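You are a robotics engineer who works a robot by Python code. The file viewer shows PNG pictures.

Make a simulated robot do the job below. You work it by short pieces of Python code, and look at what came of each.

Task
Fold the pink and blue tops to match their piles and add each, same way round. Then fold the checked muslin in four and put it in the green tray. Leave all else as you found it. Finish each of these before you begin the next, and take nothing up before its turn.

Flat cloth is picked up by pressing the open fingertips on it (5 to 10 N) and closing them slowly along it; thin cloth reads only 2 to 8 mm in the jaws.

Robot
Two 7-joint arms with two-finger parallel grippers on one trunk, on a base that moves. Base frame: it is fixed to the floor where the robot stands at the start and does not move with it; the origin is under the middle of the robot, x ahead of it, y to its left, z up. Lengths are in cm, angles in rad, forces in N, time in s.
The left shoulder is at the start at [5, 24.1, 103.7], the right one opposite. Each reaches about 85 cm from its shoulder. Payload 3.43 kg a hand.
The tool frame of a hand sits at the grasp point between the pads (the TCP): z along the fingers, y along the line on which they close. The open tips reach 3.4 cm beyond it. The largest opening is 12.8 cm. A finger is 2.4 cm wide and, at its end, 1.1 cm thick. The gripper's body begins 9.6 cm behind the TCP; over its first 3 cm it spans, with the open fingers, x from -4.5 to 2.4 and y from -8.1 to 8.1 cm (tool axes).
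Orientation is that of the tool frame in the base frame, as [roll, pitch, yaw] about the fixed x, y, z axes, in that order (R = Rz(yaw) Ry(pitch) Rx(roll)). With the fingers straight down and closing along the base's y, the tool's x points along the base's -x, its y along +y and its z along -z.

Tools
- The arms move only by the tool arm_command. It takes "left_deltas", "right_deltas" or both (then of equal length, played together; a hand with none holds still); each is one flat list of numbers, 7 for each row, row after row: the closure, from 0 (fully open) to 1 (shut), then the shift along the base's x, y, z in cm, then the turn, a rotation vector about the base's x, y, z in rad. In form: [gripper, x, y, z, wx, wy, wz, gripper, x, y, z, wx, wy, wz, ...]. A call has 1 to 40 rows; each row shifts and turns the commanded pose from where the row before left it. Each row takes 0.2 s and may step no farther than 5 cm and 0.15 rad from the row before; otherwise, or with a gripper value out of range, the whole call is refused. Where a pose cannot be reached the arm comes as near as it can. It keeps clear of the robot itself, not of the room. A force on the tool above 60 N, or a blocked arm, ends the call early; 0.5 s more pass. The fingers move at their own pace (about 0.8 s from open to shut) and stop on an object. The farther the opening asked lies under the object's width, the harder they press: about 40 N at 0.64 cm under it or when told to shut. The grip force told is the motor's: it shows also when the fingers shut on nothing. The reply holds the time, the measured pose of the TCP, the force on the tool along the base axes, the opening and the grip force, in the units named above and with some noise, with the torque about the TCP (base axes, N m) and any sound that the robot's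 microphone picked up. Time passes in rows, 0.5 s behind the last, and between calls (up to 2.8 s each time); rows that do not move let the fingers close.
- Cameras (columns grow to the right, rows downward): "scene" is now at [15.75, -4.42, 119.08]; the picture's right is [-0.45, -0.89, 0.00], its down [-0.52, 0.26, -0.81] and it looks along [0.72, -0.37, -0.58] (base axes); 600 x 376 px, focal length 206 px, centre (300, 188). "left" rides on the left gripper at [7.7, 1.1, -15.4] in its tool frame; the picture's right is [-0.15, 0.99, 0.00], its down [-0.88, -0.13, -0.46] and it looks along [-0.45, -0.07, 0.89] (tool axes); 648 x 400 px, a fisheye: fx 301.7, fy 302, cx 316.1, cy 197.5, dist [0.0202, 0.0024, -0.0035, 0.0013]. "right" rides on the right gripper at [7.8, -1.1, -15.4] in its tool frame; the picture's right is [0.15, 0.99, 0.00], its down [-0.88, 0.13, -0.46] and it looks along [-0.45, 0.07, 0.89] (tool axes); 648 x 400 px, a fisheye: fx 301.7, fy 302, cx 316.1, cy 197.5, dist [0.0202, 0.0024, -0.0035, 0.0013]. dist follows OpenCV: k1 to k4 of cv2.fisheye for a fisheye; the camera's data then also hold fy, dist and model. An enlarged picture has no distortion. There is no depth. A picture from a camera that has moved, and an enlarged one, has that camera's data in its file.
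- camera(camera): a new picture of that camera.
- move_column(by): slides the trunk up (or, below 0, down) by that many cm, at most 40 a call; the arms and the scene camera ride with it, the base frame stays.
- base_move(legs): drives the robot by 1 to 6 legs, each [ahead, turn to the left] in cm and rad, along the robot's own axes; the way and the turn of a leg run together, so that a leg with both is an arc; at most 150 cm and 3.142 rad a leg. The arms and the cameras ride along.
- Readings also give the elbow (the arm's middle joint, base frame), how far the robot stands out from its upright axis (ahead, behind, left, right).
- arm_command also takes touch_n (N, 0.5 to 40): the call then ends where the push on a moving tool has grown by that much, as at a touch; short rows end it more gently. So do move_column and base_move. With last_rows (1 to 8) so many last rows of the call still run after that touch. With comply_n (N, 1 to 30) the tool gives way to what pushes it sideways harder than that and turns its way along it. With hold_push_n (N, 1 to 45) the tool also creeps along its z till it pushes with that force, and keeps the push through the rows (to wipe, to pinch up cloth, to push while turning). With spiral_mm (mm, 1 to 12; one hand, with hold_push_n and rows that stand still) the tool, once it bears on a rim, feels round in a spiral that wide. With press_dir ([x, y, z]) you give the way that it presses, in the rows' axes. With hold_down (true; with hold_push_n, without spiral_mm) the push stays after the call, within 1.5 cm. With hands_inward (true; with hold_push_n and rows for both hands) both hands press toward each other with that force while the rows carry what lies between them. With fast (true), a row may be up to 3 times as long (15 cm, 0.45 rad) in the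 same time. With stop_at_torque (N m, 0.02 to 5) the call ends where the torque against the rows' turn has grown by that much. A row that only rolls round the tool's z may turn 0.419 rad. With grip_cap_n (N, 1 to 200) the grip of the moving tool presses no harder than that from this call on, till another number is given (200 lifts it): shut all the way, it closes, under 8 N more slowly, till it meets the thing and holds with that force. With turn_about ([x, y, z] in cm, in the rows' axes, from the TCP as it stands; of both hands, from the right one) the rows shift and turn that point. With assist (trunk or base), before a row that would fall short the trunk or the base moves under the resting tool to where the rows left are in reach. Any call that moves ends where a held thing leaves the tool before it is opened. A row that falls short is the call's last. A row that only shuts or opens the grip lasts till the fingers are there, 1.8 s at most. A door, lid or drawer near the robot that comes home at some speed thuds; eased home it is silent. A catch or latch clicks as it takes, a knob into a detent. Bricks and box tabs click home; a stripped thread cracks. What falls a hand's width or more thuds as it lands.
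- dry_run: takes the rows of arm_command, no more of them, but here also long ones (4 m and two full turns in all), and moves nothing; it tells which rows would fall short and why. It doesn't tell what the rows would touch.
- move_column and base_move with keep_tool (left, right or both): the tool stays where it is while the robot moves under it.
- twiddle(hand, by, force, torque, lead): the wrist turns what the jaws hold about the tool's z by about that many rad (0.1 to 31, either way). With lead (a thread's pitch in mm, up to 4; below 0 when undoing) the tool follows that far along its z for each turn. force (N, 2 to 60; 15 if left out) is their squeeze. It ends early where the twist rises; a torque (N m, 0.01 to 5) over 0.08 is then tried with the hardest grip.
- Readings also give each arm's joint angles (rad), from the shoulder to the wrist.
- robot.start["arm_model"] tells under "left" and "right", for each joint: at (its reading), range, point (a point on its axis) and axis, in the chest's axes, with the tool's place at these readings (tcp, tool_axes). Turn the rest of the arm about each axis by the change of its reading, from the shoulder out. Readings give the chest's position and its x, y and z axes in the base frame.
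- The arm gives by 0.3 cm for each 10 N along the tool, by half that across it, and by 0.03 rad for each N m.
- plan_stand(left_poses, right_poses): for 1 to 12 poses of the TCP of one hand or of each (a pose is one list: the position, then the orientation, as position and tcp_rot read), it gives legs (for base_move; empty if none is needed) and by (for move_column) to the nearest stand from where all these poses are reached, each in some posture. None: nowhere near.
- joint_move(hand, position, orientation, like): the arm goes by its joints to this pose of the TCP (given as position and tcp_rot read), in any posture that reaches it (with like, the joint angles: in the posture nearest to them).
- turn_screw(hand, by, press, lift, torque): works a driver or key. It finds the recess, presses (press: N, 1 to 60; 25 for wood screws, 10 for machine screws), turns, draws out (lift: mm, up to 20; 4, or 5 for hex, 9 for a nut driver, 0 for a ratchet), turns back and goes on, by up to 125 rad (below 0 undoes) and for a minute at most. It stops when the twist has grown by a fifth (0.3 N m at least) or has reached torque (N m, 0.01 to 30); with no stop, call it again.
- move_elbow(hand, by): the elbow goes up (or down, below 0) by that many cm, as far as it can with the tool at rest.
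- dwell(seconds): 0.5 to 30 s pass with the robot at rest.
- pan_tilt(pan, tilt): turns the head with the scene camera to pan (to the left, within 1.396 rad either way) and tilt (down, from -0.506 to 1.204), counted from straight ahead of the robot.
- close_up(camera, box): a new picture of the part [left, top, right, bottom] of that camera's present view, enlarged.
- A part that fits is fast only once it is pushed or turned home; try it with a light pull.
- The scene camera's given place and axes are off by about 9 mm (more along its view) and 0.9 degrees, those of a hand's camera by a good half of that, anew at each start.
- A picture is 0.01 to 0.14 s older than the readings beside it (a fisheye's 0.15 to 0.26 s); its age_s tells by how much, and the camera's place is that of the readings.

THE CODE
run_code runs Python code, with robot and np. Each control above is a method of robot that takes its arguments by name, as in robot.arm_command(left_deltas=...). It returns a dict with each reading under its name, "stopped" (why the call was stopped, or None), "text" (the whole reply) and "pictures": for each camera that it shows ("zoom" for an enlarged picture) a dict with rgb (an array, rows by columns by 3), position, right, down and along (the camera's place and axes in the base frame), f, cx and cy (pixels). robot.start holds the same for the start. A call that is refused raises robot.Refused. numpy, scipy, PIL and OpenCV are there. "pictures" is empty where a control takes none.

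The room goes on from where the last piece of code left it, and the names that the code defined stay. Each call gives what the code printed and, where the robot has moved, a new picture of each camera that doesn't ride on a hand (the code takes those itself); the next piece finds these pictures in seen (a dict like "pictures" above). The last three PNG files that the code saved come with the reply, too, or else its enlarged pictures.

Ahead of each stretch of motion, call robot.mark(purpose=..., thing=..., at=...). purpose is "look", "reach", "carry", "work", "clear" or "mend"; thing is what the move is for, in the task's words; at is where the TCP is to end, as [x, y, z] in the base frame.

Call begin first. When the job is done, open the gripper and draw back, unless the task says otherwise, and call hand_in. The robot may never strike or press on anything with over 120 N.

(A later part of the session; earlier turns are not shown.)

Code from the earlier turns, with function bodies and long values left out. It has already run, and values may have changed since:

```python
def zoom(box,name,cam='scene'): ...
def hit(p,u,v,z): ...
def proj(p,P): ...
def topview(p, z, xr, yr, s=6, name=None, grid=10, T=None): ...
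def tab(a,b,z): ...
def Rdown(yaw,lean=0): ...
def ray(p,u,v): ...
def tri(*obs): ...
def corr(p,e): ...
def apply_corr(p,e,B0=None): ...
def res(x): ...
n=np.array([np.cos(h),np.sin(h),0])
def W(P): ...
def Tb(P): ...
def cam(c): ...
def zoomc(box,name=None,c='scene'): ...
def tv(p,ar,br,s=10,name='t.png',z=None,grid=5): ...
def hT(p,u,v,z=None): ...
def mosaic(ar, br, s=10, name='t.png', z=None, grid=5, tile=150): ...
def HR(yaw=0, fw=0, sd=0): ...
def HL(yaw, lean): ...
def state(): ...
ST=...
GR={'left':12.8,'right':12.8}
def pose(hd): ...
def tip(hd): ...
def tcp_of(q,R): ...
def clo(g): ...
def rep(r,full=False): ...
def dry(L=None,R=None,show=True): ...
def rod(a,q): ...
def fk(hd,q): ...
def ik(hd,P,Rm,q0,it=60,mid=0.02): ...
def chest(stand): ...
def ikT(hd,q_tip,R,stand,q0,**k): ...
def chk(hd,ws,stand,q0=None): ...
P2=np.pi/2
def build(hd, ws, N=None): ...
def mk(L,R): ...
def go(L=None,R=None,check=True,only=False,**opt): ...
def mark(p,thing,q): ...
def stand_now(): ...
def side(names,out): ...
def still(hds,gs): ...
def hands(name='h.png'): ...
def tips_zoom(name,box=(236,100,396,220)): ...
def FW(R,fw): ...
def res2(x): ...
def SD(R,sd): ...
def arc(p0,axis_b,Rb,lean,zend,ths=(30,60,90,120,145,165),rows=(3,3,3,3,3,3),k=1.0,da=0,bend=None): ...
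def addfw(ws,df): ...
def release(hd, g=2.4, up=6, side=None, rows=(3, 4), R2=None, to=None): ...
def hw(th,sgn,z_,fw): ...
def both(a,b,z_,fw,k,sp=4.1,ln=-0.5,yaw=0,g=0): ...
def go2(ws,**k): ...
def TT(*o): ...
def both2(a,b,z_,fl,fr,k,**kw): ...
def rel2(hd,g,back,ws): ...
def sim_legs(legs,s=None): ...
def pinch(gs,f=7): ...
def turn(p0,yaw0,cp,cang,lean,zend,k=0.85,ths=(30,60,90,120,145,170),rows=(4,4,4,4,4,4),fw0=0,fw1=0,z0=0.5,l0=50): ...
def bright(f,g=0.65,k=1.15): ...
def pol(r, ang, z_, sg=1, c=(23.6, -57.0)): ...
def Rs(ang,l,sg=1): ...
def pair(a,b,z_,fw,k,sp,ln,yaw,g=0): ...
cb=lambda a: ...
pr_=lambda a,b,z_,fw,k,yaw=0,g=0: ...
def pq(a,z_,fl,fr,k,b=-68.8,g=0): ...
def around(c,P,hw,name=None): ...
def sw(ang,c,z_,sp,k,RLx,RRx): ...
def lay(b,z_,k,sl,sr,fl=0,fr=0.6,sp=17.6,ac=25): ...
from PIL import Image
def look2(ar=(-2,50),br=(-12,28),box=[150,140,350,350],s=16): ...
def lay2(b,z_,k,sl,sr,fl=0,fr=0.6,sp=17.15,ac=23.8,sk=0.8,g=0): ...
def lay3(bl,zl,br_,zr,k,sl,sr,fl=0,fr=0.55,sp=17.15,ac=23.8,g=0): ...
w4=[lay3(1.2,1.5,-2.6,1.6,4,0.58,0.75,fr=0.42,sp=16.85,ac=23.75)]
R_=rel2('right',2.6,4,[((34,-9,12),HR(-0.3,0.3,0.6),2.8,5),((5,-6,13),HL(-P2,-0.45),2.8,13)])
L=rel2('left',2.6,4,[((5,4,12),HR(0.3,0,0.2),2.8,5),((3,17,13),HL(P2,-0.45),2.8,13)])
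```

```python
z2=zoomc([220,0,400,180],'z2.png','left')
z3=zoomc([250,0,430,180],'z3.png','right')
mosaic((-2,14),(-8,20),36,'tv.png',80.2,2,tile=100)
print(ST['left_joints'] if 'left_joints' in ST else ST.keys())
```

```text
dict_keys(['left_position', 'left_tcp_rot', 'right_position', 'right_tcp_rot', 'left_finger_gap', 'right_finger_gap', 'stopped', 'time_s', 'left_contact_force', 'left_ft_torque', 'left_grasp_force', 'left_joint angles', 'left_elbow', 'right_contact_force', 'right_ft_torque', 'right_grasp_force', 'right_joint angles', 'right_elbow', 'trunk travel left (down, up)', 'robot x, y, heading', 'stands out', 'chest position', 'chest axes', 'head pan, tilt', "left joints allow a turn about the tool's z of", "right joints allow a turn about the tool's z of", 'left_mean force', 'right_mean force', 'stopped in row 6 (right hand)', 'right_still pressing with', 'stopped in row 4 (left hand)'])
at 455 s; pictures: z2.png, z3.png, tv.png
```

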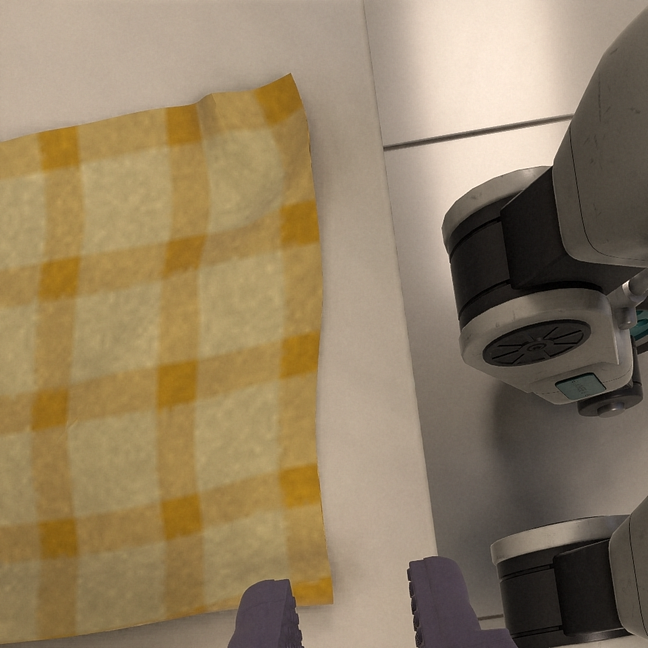

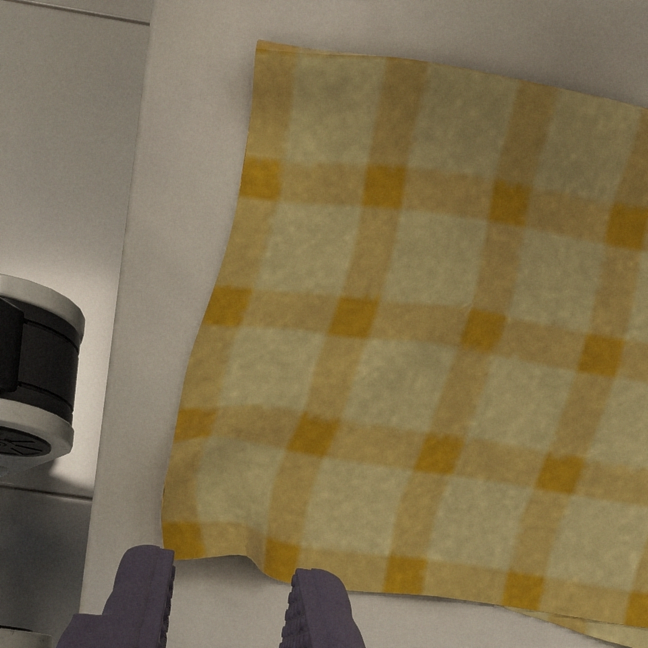

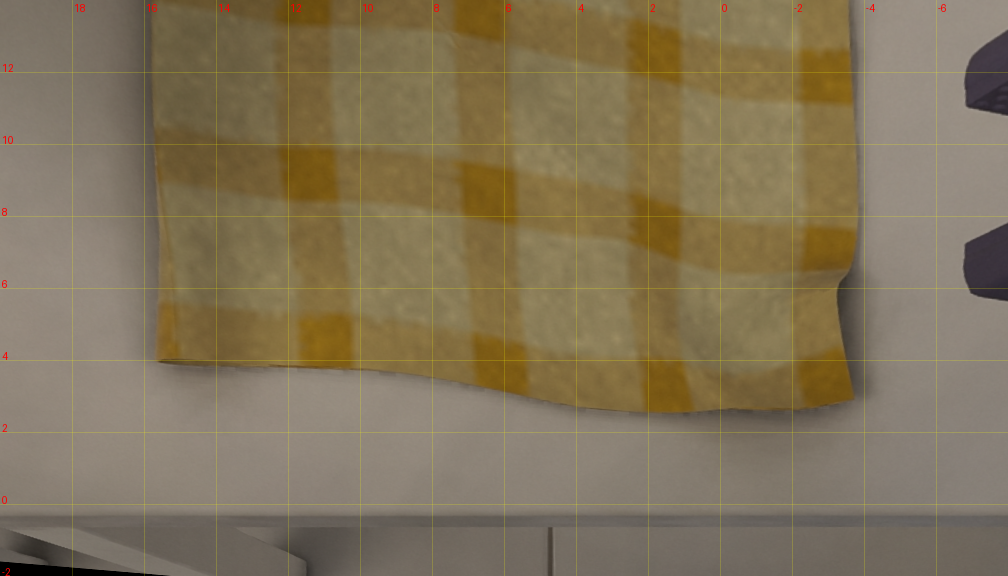

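```python
print(np.round(ST['left_joint angles'],2),np.round(ST['right_joint angles'],2),ST['trunk travel left (down, up)'])
print([j['range'] for j in robot.start['arm_model']['left']['joints']] if 'joints' in robot.start['arm_model']['left'] else robot.start['arm_model']['left'].keys())
RL=HL(P2,-0.45); RR=HL(-P2,-0.45)
def f2(a,z_,fw,k,bl=12.3,br_=0.2,da=0.65,g=0): return [((a+da,bl,z_),FW(RL,fw),g,k),((a-da,br_,z_),FW(RR,fw),g,k)]
wp=[f2(4.35,4,0,4,g=3),f2(4.35,1.1,0,3,g=3)]
wf=[f2(4.8,8,0,3),f2(5.5,18.7,0,4),f2(11.9,17.5,-0.1,3),f2(20,10.8,-0.25,3),f2(27,4.3,-0.35,3),f2(30,1.8,-0.38,3)]
go2(wp+wf,only=True)
```

```text
[ 1.56  1.35 -1.5   2.51 -1.32  1.2  -0.46] [ 1.8   1.   -1.74  2.47 -1.43  1.04 -0.1 ] [-33.1, 7.0]
dict_keys(['at', 'range', 'point', 'axis', 'slides', 'tcp', 'tool_axes'])
DRY: every row is in reach
at 455 s; pictures: scene
```

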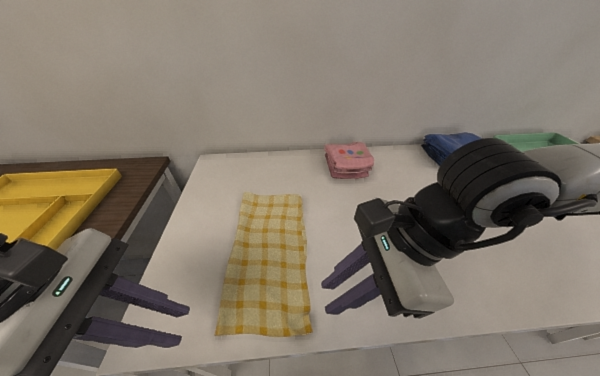

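```python
wp=[f2(4.3,4,0,4,g=3.1),f2(4.3,1.2,0,3,g=3.1)]
mark('reach','checked muslin',(3.65,0.2,1.2))
r=go2(wp)
a1=zoomc([240,80,400,200],None,'left'); a2=zoomc([240,80,400,200],None,'right')
Image.fromarray(np.hstack([a1['rgb'],a2['rgb']])).save('z2.png')
z1=zoomc([200,270,330,352],'z1.png','scene')
```

```text
t=456.7 stop=None
 l tip [ 4.8 12.3  1.2] gap 3.04 grip 0 F [1.5, -0.3, -0.1]
 r tip [3.7 0.2 1.2] gap 3.00 grip 0 F [-1.0, -0.9, 0.2] 
  left joints allow a turn about the tool's z of: [2.793, -3.316] right joints allow a turn about the tool's z of: [3.491, -4.189]
at 457 s; pictures: scene, z2.png, z1.png
```

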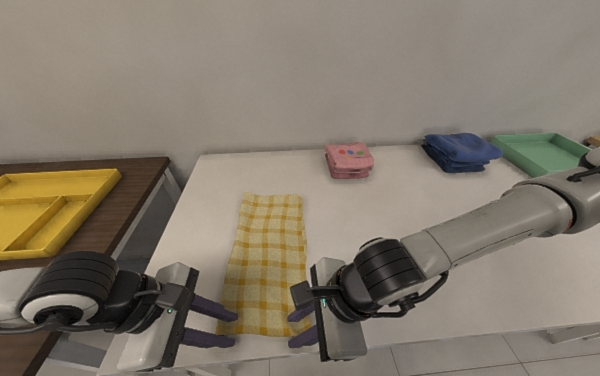

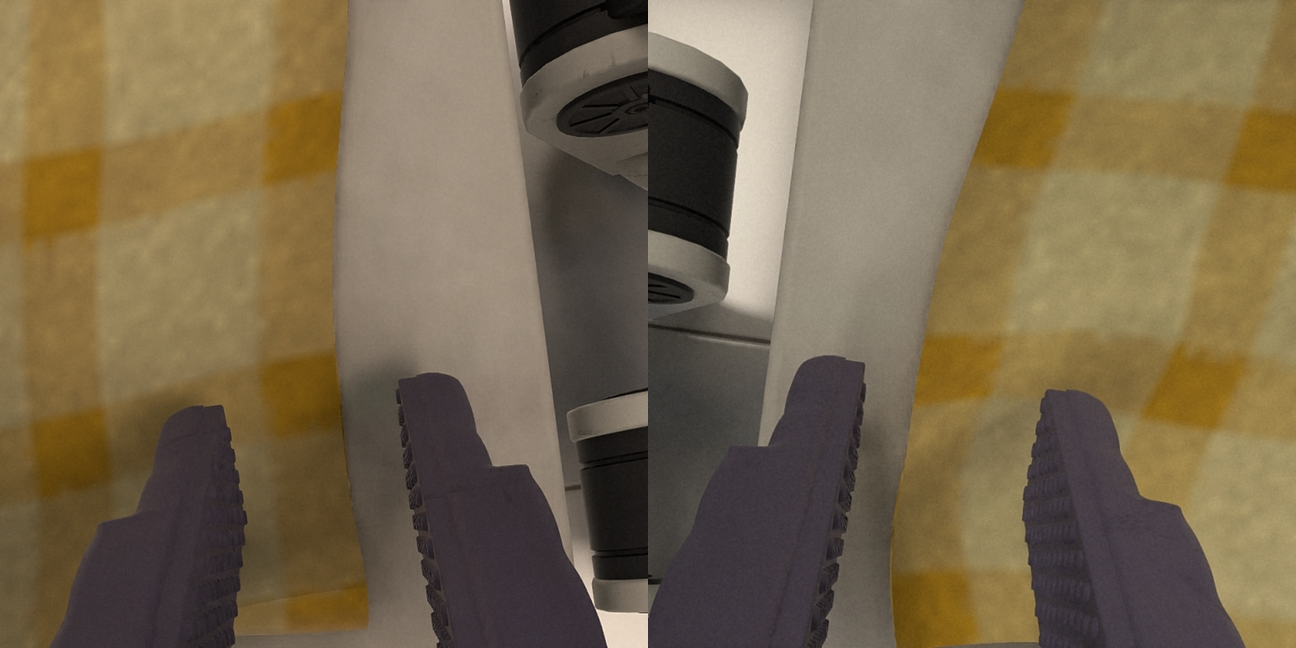

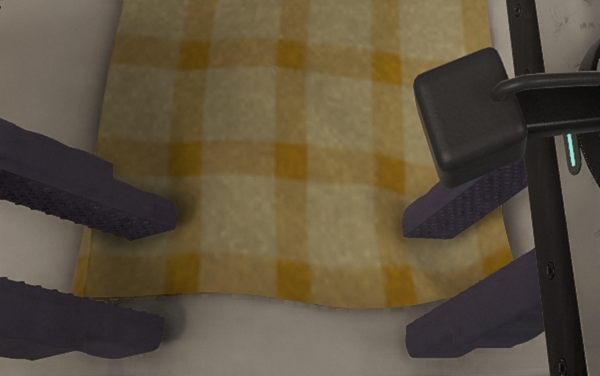

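```python
mark('work','checked muslin',(4.2,0.2,7))
kw={}
for hd in('left','right'):
    rows=[[clo(3.1),*(0.35*n),0,0,0]]+[[clo(g),0,0,0,0,0,0] for g in (3.1,3.1,1.55,0)]
    kw[hd+'_deltas']=[float(v) for rw in rows for v in rw]
r=robot.arm_command(**kw,hold_push_n=7,press_dir=[0,0,-1]); GR.update(left=0,right=0); rep(r)
if r['stopped'] and max(r['left_finger_gap'],r['right_finger_gap'])>0.6:
    r=rep(robot.arm_command(**still(['left','right'],[0]),hold_push_n=7,press_dir=[0,0,-1]))
r=go2([f2(4.8,7,0,4)])
a1=zoomc([240,80,400,200],None,'left'); a2=zoomc([240,80,400,200],None,'right')
Image.fromarray(np.hstack([a1['rgb'],a2['rgb']])).save('z2.png')
z1=zoomc([190,260,340,354],'z1.png','scene')
```

```text
t=460.5 stop=None
 l tip [ 5.1 12.3  0.7] gap 0.86 grip 30 F [1.0, -1.1, 5.9]
 r tip [4.  0.3 0.7] gap 0.17 grip 40 F [-0.9, -1.6, 9.2] 
  left joints allow a turn about the tool's z of: [2.793, -3.316] right joints allow a turn about the tool's z of: [3.665, -4.014]
t=461.9 stop=None
 l tip [ 5.4 12.3  6.6] gap 0.23 grip 5 F [-0.7, -0.7, 0.2]
 r tip [4.1 0.2 6.7] gap 0.17 grip 40 F [-0.3, -0.4, -0.4] 
  left joints allow a turn about the tool's z of: [2.618, -3.142] right joints allow a turn about the tool's z of: [2.793, -3.84]
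at 462 s; pictures: scene, z2.png, z1.png
```

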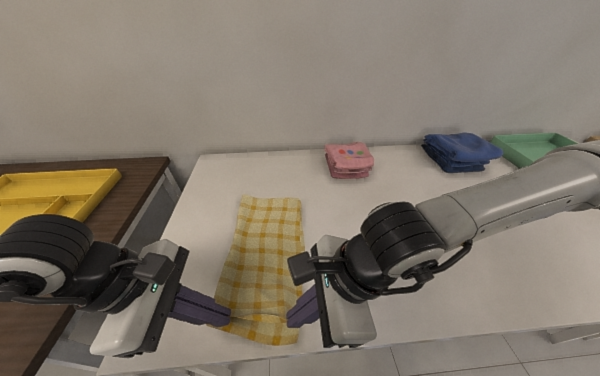

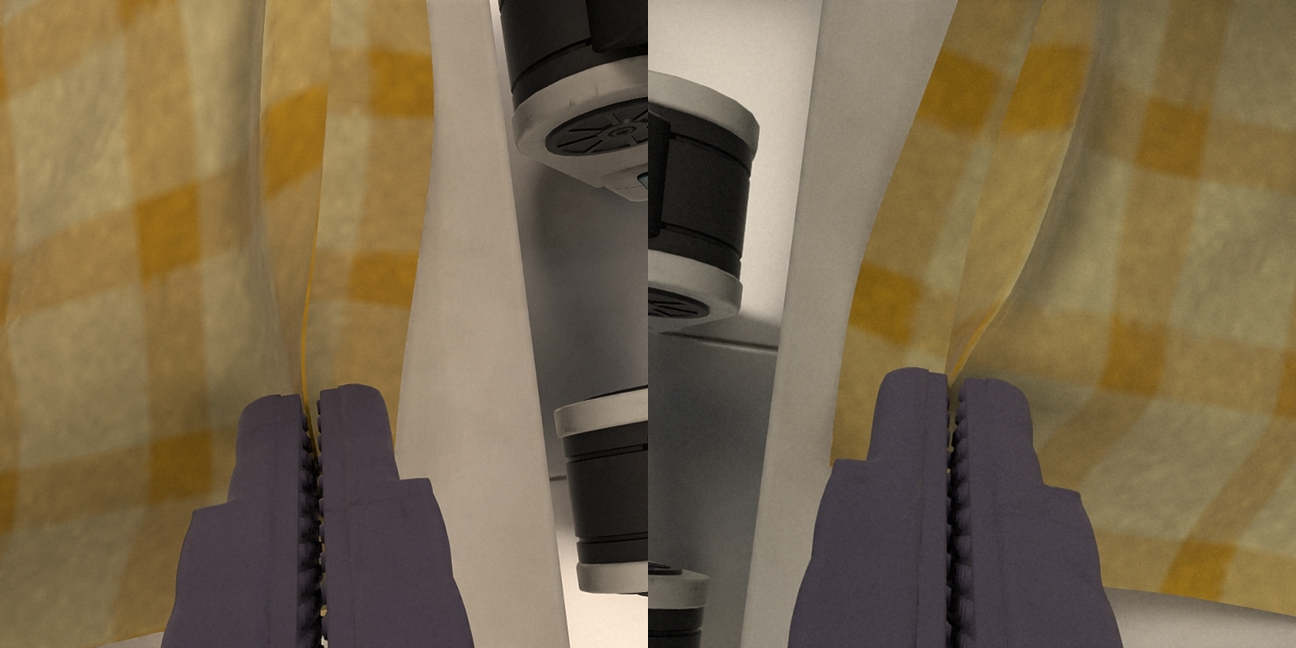

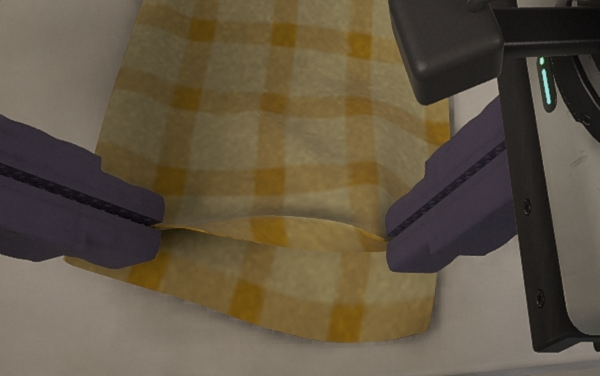

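```python
mosaic((-3,47),(-10,22),18,'tv.png',80.2,2,tile=120)
cl,cr=hands('h1.png')
a1=zoomc([200,40,440,280],None,'left'); a2=zoomc([200,40,440,280],None,'right')
Image.fromarray(np.hstack([a1['rgb'],a2['rgb']])).save('z2.png')
r=robot.camera(camera='left'); print({k:v for k,v in r.items() if 'gap' in k or 'grasp' in k}); print(r['text'][:600])
```

```text
{}
taken
at 462 s; pictures: tv.png, h1.png, z2.png
```

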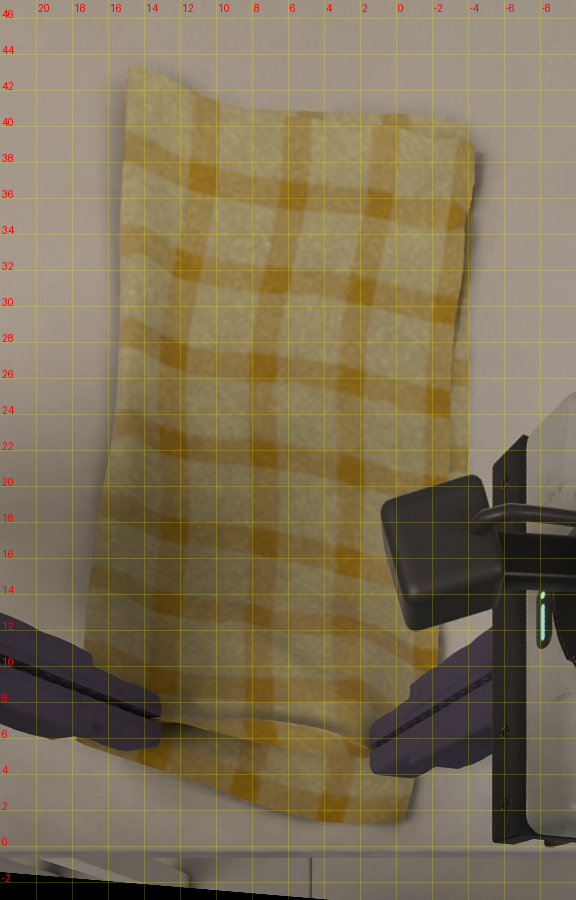

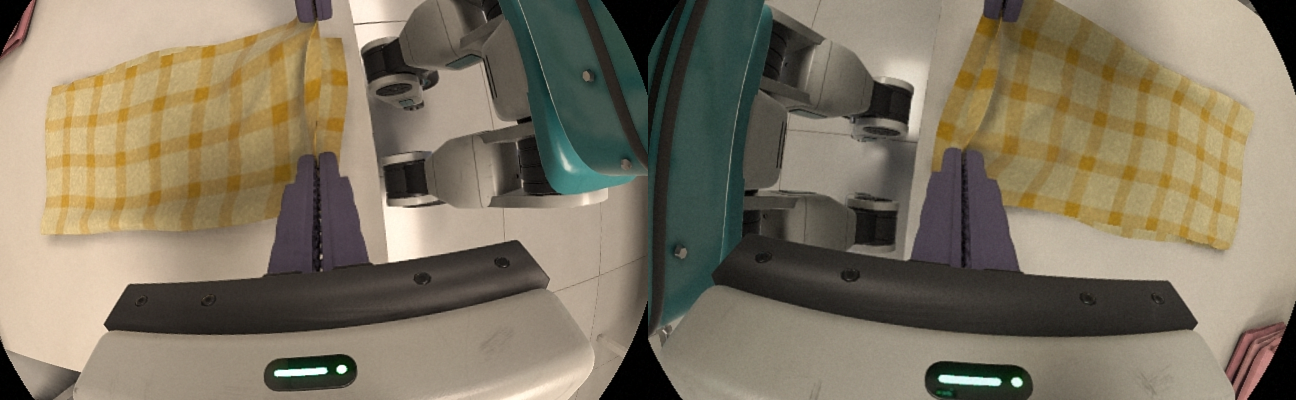

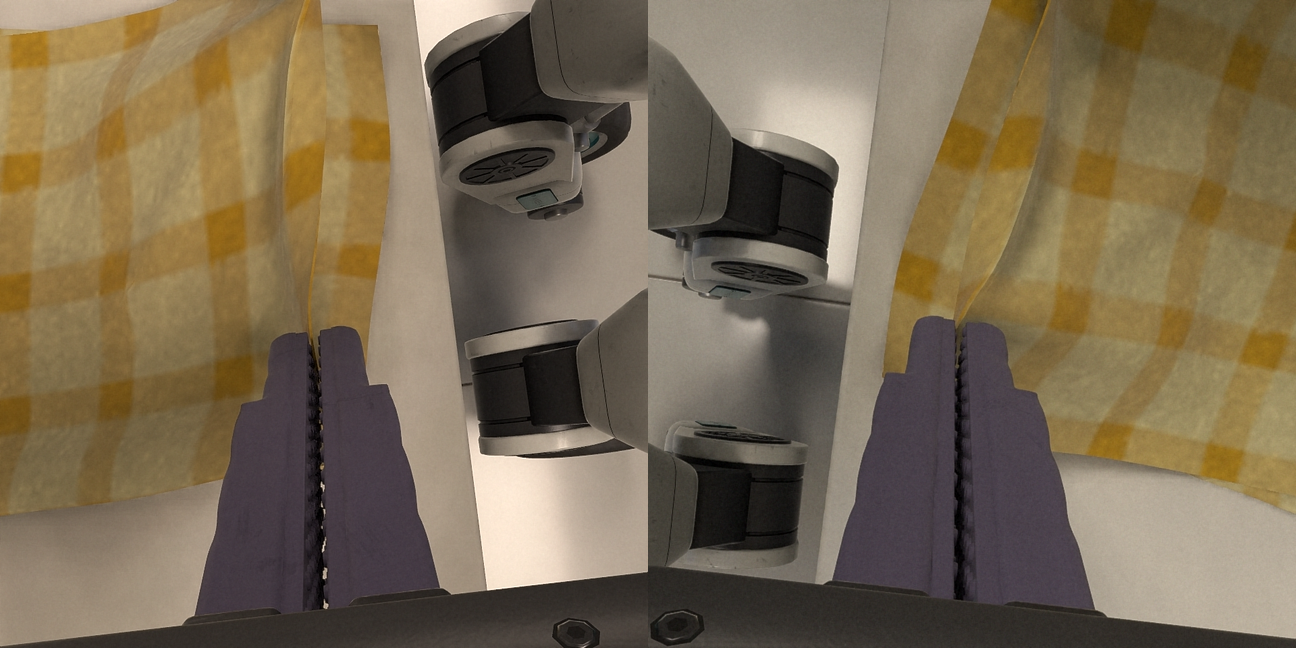

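```python
print(np.round(robot.start['arm_model']['left']['range'],2).tolist())
print(robot.start['chest position'],ST['chest position'],ST['stands out'])
tv(cl,(-4,10),(-8,20),30,'tv.png',80.0,1); tv(cr,(-4,10),(-8,20),30,'tv2.png',80.0,1)
A=np.vstack([np.array(Image.open('tv.png').convert('RGB')),np.array(Image.open('tv2.png').convert('RGB'))]); Image.fromarray(A).save('tv.png')
for D in (0,8,12,16,20):
  for ln in (0.45,0.7):
    out=[]
    for ph in (0.6,0.85,1.1):
        L=[((4+D,12.3,7),RL,0,1),((-3+D,12.3,3),FW(HL(P2,-ln),ph),0,1),((-0.6+D,12.3,-0.5),FW(HL(P2,-ln),ph),0,1)]
        R_=[((4+D,0.2,7),RR,0,1),((-3+D,0.2,3),FW(HL(-P2,-ln),ph),0,1),((-0.6+D,0.2,-0.5),FW(HL(-P2,-ln),ph),0,1)]
        tx=dry(L,R_,show=False)['text']
        out.append('ok' if 'every row' in tx else ('L' if 'left hand would' in tx else '')+('R' if 'right hand would' in tx else ''))
    print(D,ln,out)
```

```text
[[-1.15, 2.97], [-0.4, 2.57], [-2.57, 2.57], [0.03, 2.51], [-2.86, 2.86], [-2.01, 2.01], [-3.0, 3.0]]
[-0.0, -0.0, 103.67] [39.67, -53.86, 115.95] [36.0, 28.0, 57.0, 49.0]
0 0.45 ['LR', 'LR', 'LR']
0 0.7 ['LR', 'LR', 'LR']
8 0.45 ['LR', 'LR', 'LR']
8 0.7 ['LR', 'LR', 'LR']
12 0.45 ['LR', 'LR', 'LR']
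12 0.7 ['ok', 'ok', 'LR']
16 0.45 ['L', 'LR', 'R']
16 0.7 ['ok', 'ok', 'ok']
20 0.45 ['ok', 'R', 'R']
20 0.7 ['ok', 'ok', 'ok']
at 462 s; pictures: scene, tv2.png, tv.png
```

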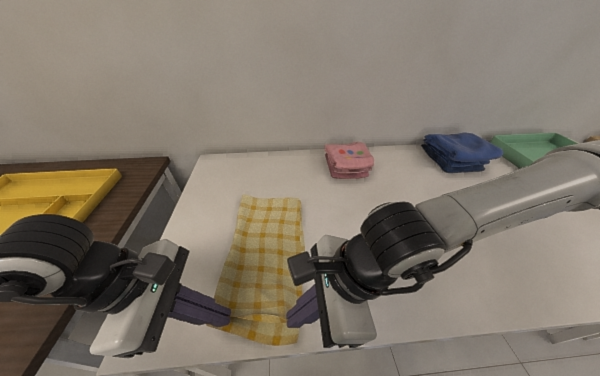

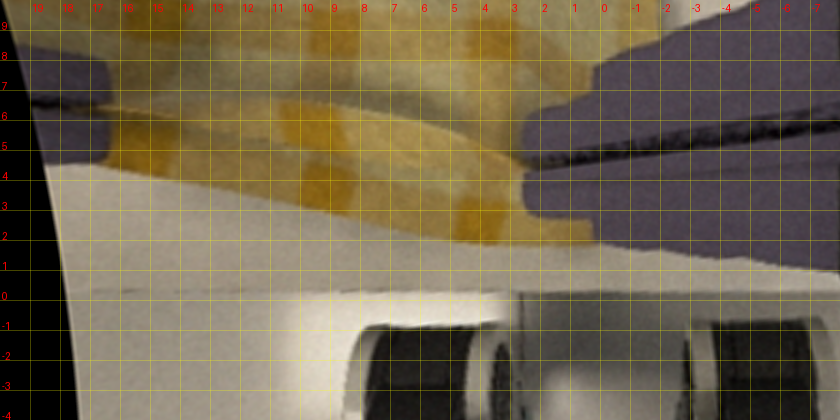

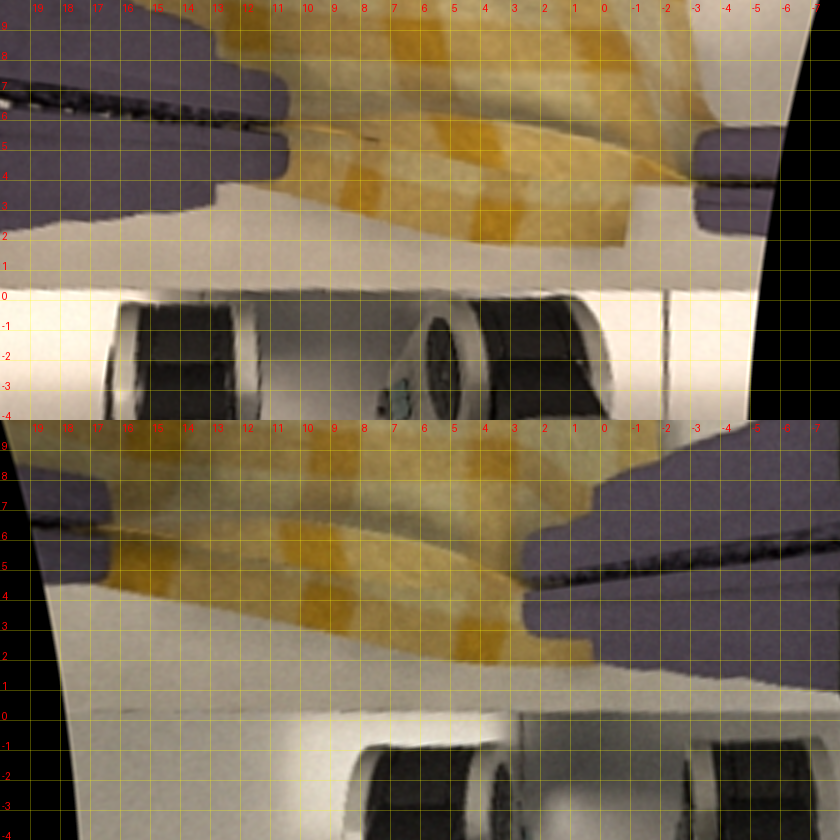

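```python
ims=[]
P0=robot.start['pictures']; print(list(P0))
srcs=[P0[k] for k in P0]+[cl,cr]
for p in srcs:
    tv(p,(-110,10),(-70,70),3,'tv2.png',0.0,20); ims.append(np.array(Image.open('tv2.png').convert('RGB')))
while len(ims)%3: ims.append(np.zeros_like(ims[0]))
Image.fromarray(np.vstack([np.hstack(ims[i:i+3]) for i in range(0,len(ims),3)])).save('tv.png')
import os; os.remove('tv2.png')
Image.fromarray(np.hstack([np.pad(P0[k]['rgb'],((0,400-P0[k]['rgb'].shape[0]),(0,0),(0,0))) for k in P0])).save('z1.png')
```

```text
['scene', 'right', 'left']
at 462 s; pictures: tv.png, z1.png
```

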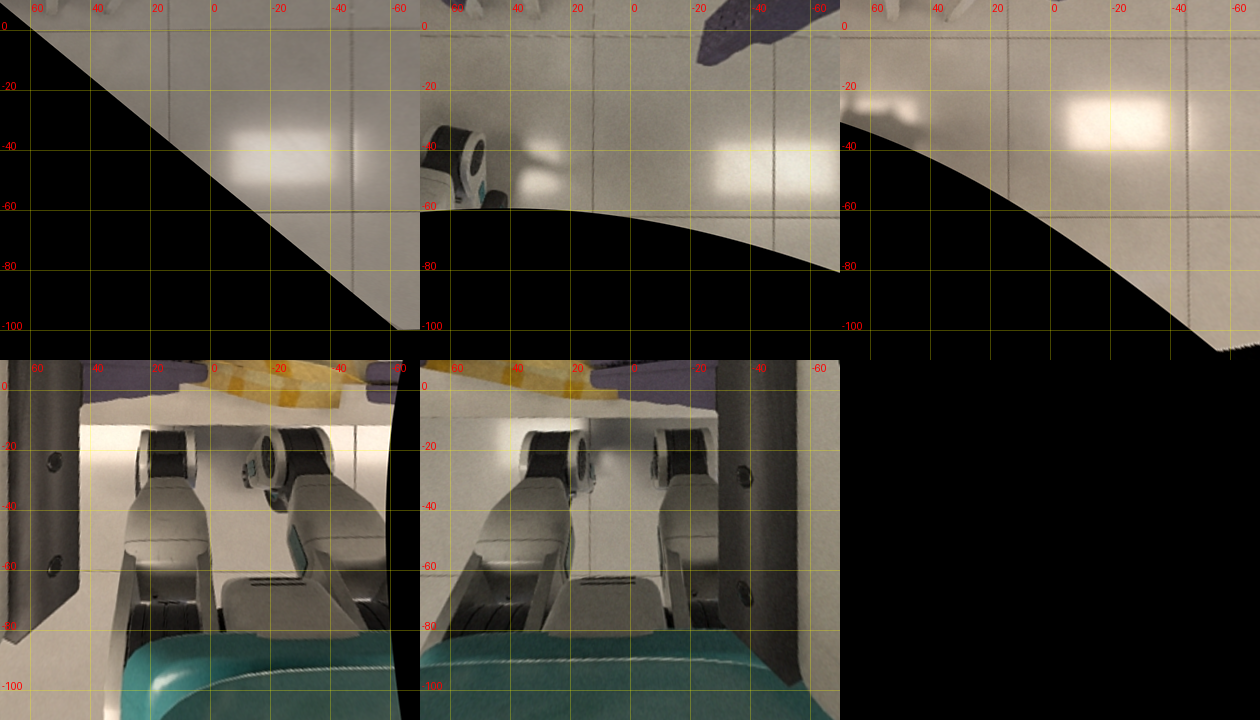

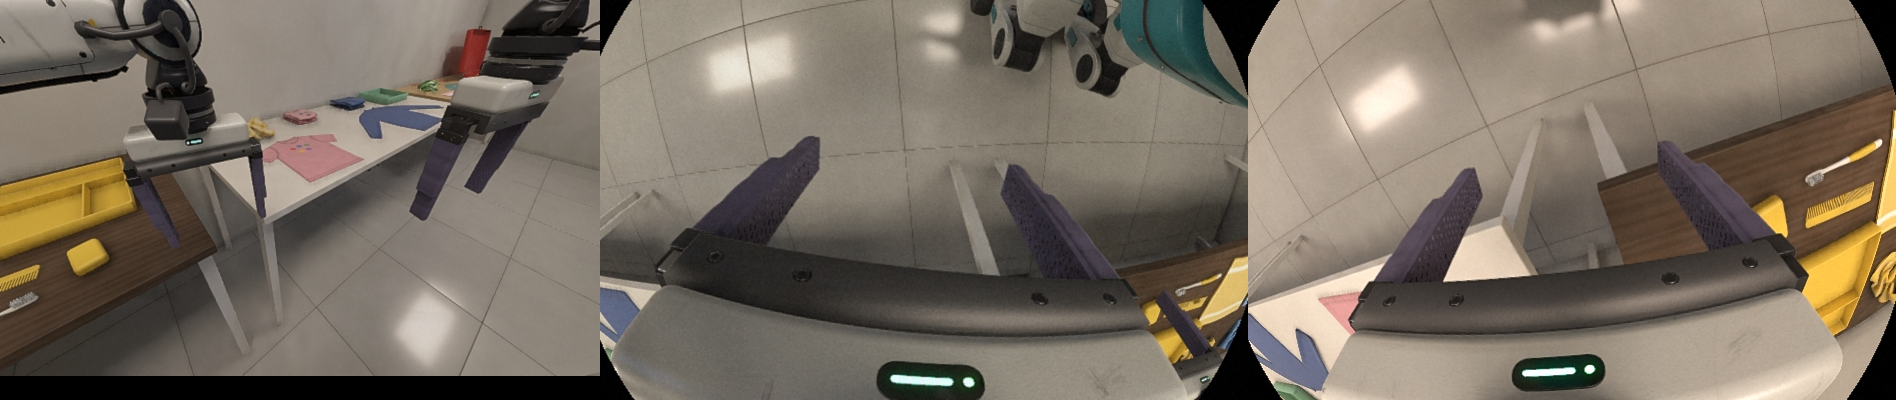

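```python
def e2(a,z_,ph,k,ln=0.7,bl=12.0,br_=0.8,g=0,D=0,da=0): return [((a+D+da,bl,z_),FW(HL(P2,-ln),ph),g,k),((a+D-da,br_,z_),FW(HL(-P2,-ln),ph),g,k)]
def tst(ws):
    tx=dry([w[0] for w in ws],[w[1] for w in ws],show=False)['text']
    return 'ok' if 'every row' in tx else tx[:330]
for D in (13,15):
    for ph in (0.95,1.1):
        ws=[e2(4.7,6.7,0,1,0.45,D=D),e2(-1.4,1,0.6,1,0.6,D=D),e2(-5.5,2.5,ph,1,D=D),e2(-5,-0.5,ph,1,D=D),e2(-0.3,-0.3,ph,1,D=D),e2(-0.3,6,0.8,1,D=D),e2(0,21,0.2,1,0.55,D=D),e2(4,17,0,1,0.5,D=D),e2(12,9,-0.1,1,0.5,D=D)]
        print(D,ph,tst(ws))
    for af,lf in((21,-0.15),(22,-0.15),(23,-0.15),(24,-0.15),(21,-0.3)):
        ws=[e2(4.7,6.7,0,1,0.45,D=D),e2(12,9,-0.1,1,0.5,D=D),e2(af,1.8,lf,1,0.55,D=D),e2(af+1.5,5,lf,1,0.55,D=D)]
        print(D,af,lf,tst(ws)[:120])
```

```text
13 0.95 left hand would fall short: row 7 (row 7: joint 4 at its end (1 is at the shoulder); short by 15.1 cm and 0.576 rad; another posture of the arm reaches the last pose; with assist the robot looks for a place from which the rows are in reach)
right hand would fall short: row 3, 4, 7 (row 3: the arm would meet the robot's body; sho
13 1.1 left hand would fall short: row 4, 7 (row 4: the arm would meet the robot's body; short by 1.8 cm and 0.0 rad; another posture of the arm reaches the last pose; with assist the robot looks for a place from which the rows are in reach)
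right hand would fall short: row 3, 4, 7 (row 3: the arm would meet the robot's body; short by 
13 21 -0.15 ok
13 22 -0.15 ok
13 23 -0.15 ok
13 24 -0.15 left hand would fall short: row 4 (row 4: joint 4 at its end (1 is at the shoulder); short by 0.6 cm and 0.0 rad; the la
13 21 -0.3 left hand would fall short: row 4 (row 4: the arm is stretched; short by 2.2 cm and 0.0 rad; the last pose is in reach w
15 0.95 right hand would fall short: row 3, 4 (row 3: the arm would meet the robot's body; short by 0.4 cm and 0.035 rad; another posture of the arm reaches the last pose; with assist the robot looks for a place from which the rows are in reach)
15 1.1 right hand would fall short: row 3, 4 (row 3: the arm would meet the robot's body; short by 1.1 cm and 0.122 rad; another posture of the arm reaches the last pose; with assist the robot looks for a place from which the rows are in reach)
15 21 -0.15 ok
15 22 -0.15 left hand would fall short: row 4 (row 4: the arm is stretched; short by 0.5 cm and 0.0 rad; the last pose is in reach w
15 23 -0.15 left hand would fall short: row 4 (row 4: the arm is stretched; short by 3.2 cm and 0.0 rad; no clear posture reaches th
15 24 -0.15 left hand would fall short: row 3, 4 (row 3: the arm is stretched; short by 1.3 cm and 0.0 rad; no clear posture reaches
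15 21 -0.3 left hand would fall short: row 3, 4 (row 3: the arm is stretched; short by 1.5 cm and 0.017 rad; no clear posture reach
at 462 s; pictures: scene
```

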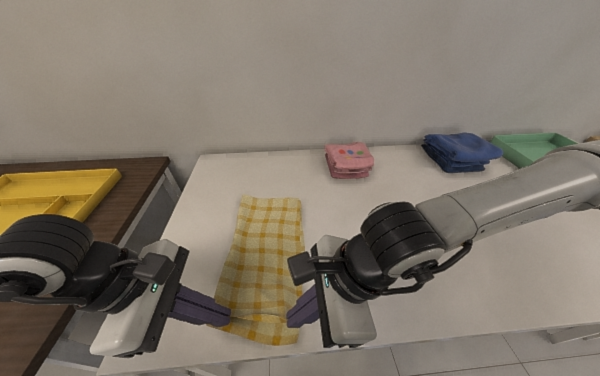

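```python
def e2(a,z_,ph,k,ll=0.7,lr=0.8,bl=11.7,br_=1.3,g=0,D=0,da=0,o=0): return [((a+D+da,bl+o,z_),FW(HL(P2,-ll),ph),g,k),((a+D-da,br_-o,z_),FW(HL(-P2,-lr),ph),g,k)]
for D in (15,16):
  for lr in (0.75,0.85):
    for ph in (0.95,1.1):
        q=dict(D=D,lr=lr)
        ws=[e2(4.7,6.7,0,1,0.45,0.45,D=D),e2(-1.4,1,0.6,1,0.5,0.5,D=D),e2(-5.5,2.5,ph,1,o=1.5,**q),e2(-5,-0.5,ph,1,o=1.5,**q),e2(-0.3,-0.3,ph,1,**q),e2(-0.3,6,0.8,1,**q),e2(0,21,0.15,1,**q),e2(4,17,0,1,**q),e2(12,9,-0.1,1,**q),e2(20,1.8,-0.15,1,**q),e2(21,5,-0.1,1,**q)]
        print(D,lr,ph,tst(ws)[:200])
```

```text
15 0.75 0.95 right hand would fall short: row 3, 4, 5 (row 3: joint 5 at its end (1 is at the shoulder); short by 5.1 cm and 0.436 rad; another posture of the arm reaches the last pose; with assist the robot looks
15 0.75 1.1 right hand would fall short: row 3, 4, 5, 6 (row 3: joint 5 at its end (1 is at the shoulder); short by 5.2 cm and 0.559 rad; another posture of the arm reaches the last pose; with assist the robot lo
15 0.85 0.95 right hand would fall short: row 3 (row 3: joint 5 at its end (1 is at the shoulder); short by 5.0 cm and 0.489 rad; another posture of the arm reaches the last pose; with assist the robot looks for a
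15 0.85 1.1 right hand would fall short: row 3, 4, 5 (row 3: joint 5 at its end (1 is at the shoulder); short by 5.1 cm and 0.611 rad; another posture of the arm reaches the last pose; with assist the robot looks
16 0.75 0.95 right hand would fall short: row 3, 4, 5 (row 3: joint 5 at its end (1 is at the shoulder); short by 4.9 cm and 0.419 rad; another posture of the arm reaches the last pose; with assist the robot looks
16 0.75 1.1 right hand would fall short: row 3, 4, 5 (row 3: joint 5 at its end (1 is at the shoulder); short by 5.0 cm and 0.559 rad; another posture of the arm reaches the last pose; with assist the robot looks
16 0.85 0.95 right hand would fall short: row 3 (row 3: joint 5 at its end (1 is at the shoulder); short by 4.8 cm and 0.489 rad; another posture of the arm reaches the last pose; with assist the robot looks for a
16 0.85 1.1 right hand would fall short: row 3, 4 (row 3: joint 5 at its end (1 is at the shoulder); short by 5.0 cm and 0.611 rad; another posture of the arm reaches the last pose; with assist the robot looks fo
at 462 s; pictures: scene
```

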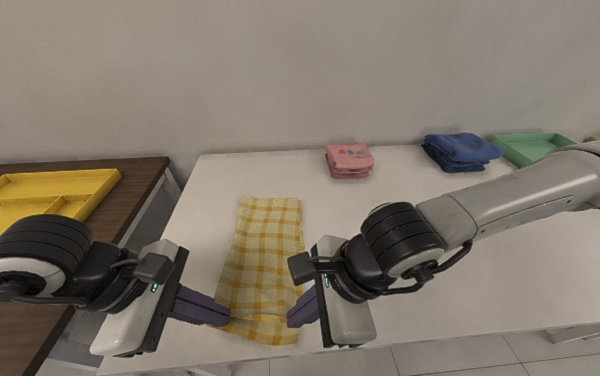

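```python
import re
def tst2(ws):
    tx=dry([w[0] for w in ws],[w[1] for w in ws],show=False)['text']
    if 'every row' in tx: return 'ok'
    return ' '.join(m[0][0].upper()+m[1].replace(' ','') for m in re.findall(r'(left|right) hand would fall short: row ([0-9, ]+)\(',tx))
for D in (15,18,21,24):
  for ln in (0.45,0.6,0.75,0.9):
    out=[]
    for ph in (0.8,0.95,1.1):
        q=dict(D=D,lr=ln,ll=ln)
        ws=[e2(4.7,6.7,0,1,0.45,0.45,D=D),e2(-1.4,1,0.45,1,0.5,0.5,D=D),e2(-3.5,3.5,0.55,1,o=1.5,**q),e2(-4.5,-0.5,ph,1,o=1.5,**q),e2(-0.3,-0.3,ph,1,**q),e2(-0.3,6,0.7,1,**q),e2(0,21,0.15,1,**q)]
        out.append(tst2(ws))
    print(D,ln,out)
```

```text
15 0.45 ['L3,4,5,6,7 R4,5,6', 'L3,4,5,6,7 R4,5,6', 'L3,4,5,6,7 R4,5,6']
15 0.6 ['R5,6,7', 'R5,6,7', 'R4,5,6,7']
15 0.75 ['ok', 'ok', 'ok']
15 0.9 ['ok', 'ok', 'ok']
18 0.45 ['R4,5,6', 'R4,5,6', 'R4,5,6']
18 0.6 ['ok', 'ok', 'R4,5']
18 0.75 ['ok', 'ok', 'ok']
18 0.9 ['ok', 'ok', 'ok']
21 0.45 ['R4,5,6', 'R4,5,6', 'R4,5,6']
21 0.6 ['ok', 'ok', 'ok']
21 0.75 ['ok', 'ok', 'ok']
21 0.9 ['ok', 'ok', 'ok']
24 0.45 ['R4,5', 'R4,5,6', 'R4,5,6']
24 0.6 ['ok', 'ok', 'ok']
24 0.75 ['ok', 'ok', 'ok']
24 0.9 ['ok', 'ok', 'ok']
at 462 s; pictures: scene
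```

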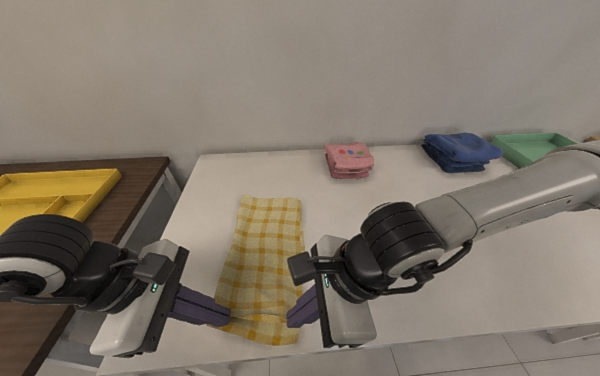

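```python
mark('mend','checked muslin',(-1.6,0.0,1.3))
r=rep(robot.base_move(legs=[[-15,0]],keep_tool='both'))
print(stand_now())
ws=[e2(2.2,3.4,0.2,3,0.48,0.48,bl=12.1,br_=0.1,da=0.45),e2(-1.5,1.3,0.45,4,0.52,0.52,bl=11.9,br_=0.0,da=0.1)]
r=go2(ws)
def edge_view(name='z2.png',box=[200,40,440,280]):
    a1=zoomc(box,None,'left'); a2=zoomc(box,None,'right')
    Image.fromarray(np.hstack([a1['rgb'],a2['rgb']])).save(name); return a1,a2
a1,a2=edge_view()
mosaic((-8,42),(-10,22),18,'tv.png',80.2,2,tile=120)
```

```text
t=465.5 stop=None
 l tip [ 5.6 12.4  6.6] gap 0.23 grip 4 F [-0.9, -0.9, -0.5]
 r tip [4.4 0.2 6.7] gap 0.17 grip 40 F [-1.5, -1.3, 0.3]
(np.float64(-38.29788357145237), np.float64(1.0199087937062261), 0.022999999999999993, np.float64(115.97))
t=467.6 stop=None
 l tip [-1.4 11.9  1.3] gap 0.20 grip 4 F [-0.2, -0.9, 1.0]
 r tip [-1.6  0.   1.3] gap 0.17 grip 40 F [-0.6, -2.3, -1.2] 
  left joints allow a turn about the tool's z of: [3.491, -4.363] right joints allow a turn about the tool's z of: [4.014, -3.84]
at 468 s; pictures: scene, z2.png, tv.png
```

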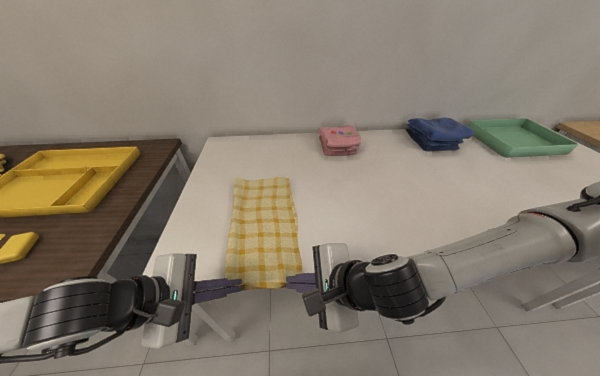

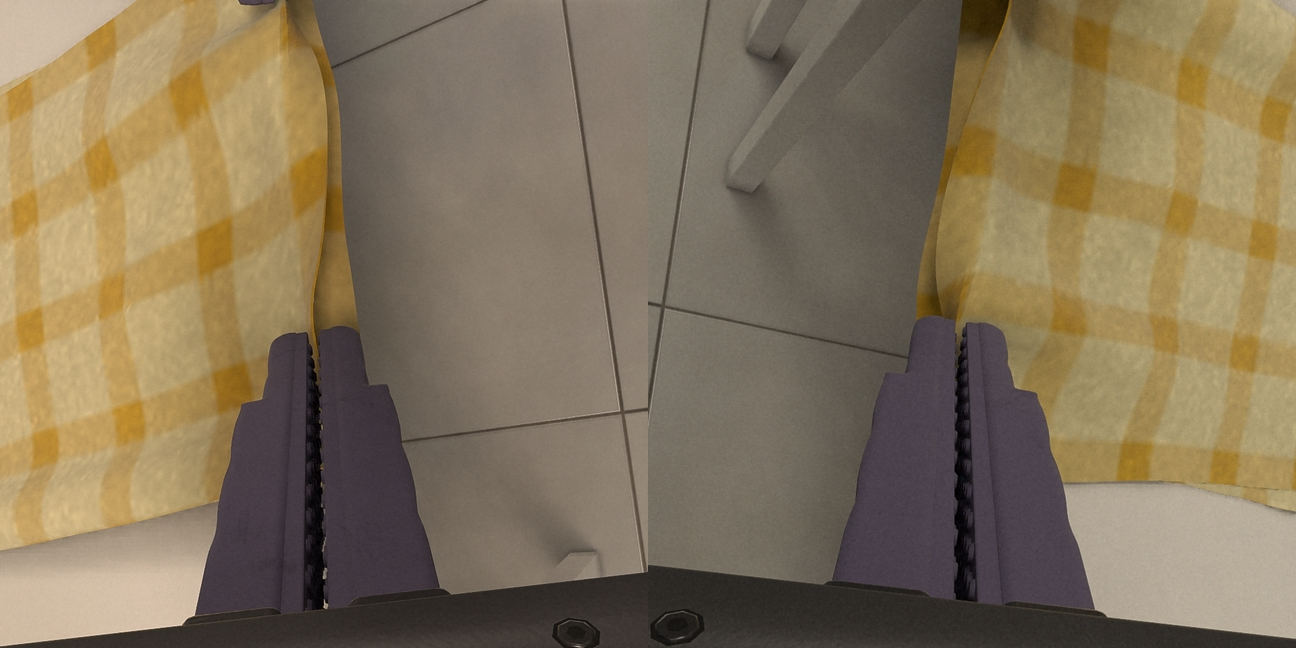

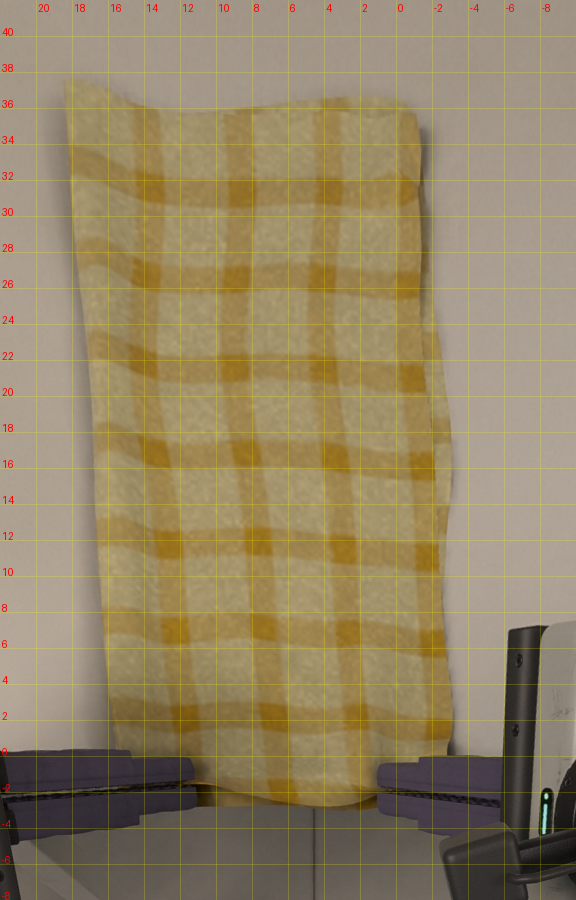

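```python
q=dict(ll=0.78,lr=0.8,bl=11.6,br_=1.6)
ws=[e2(-1.5,1.9,0.45,2,0.52,0.52,bl=11.9,br_=0.0,g=2.4),e2(-3.6,4.0,0.55,4,o=1.8,g=3.5,**q),e2(-5.0,1.8,0.85,3,o=1.5,g=5,**q),e2(-4.6,-0.5,1.05,3,o=1.0,g=5,**q)]
go2(ws+[e2(-0.6,-0.4,1.05,3,g=5,**q),e2(-0.8,0.8,1.05,2,g=5,**q)],only=True)
mark('reach','checked muslin',(-4.6,0.6,-0.5))
r=go2(ws)
a1,a2=edge_view(box=[160,0,480,300])
mosaic((-8,42),(-10,22),18,'tv.png',80.2,2,tile=120)
z1=zoomc([200,240,330,322],'z1.png','scene')
```

```text
DRY: every row is in reach
t=471.5 stop=None
 l tip [-4.6 12.6 -0.5] gap 5.02 grip 0 F [-1.0, -0.2, -0.7]
 r tip [-4.6  0.6 -0.5] gap 4.95 grip 0 F [-3.0, -3.6, -1.5] 
  left joints allow a turn about the tool's z of: [1.92, -5.411] right joints allow a turn about the tool's z of: [2.443, -1.745]
at 471 s; pictures: scene, z2.png, tv.png, z1.png
```

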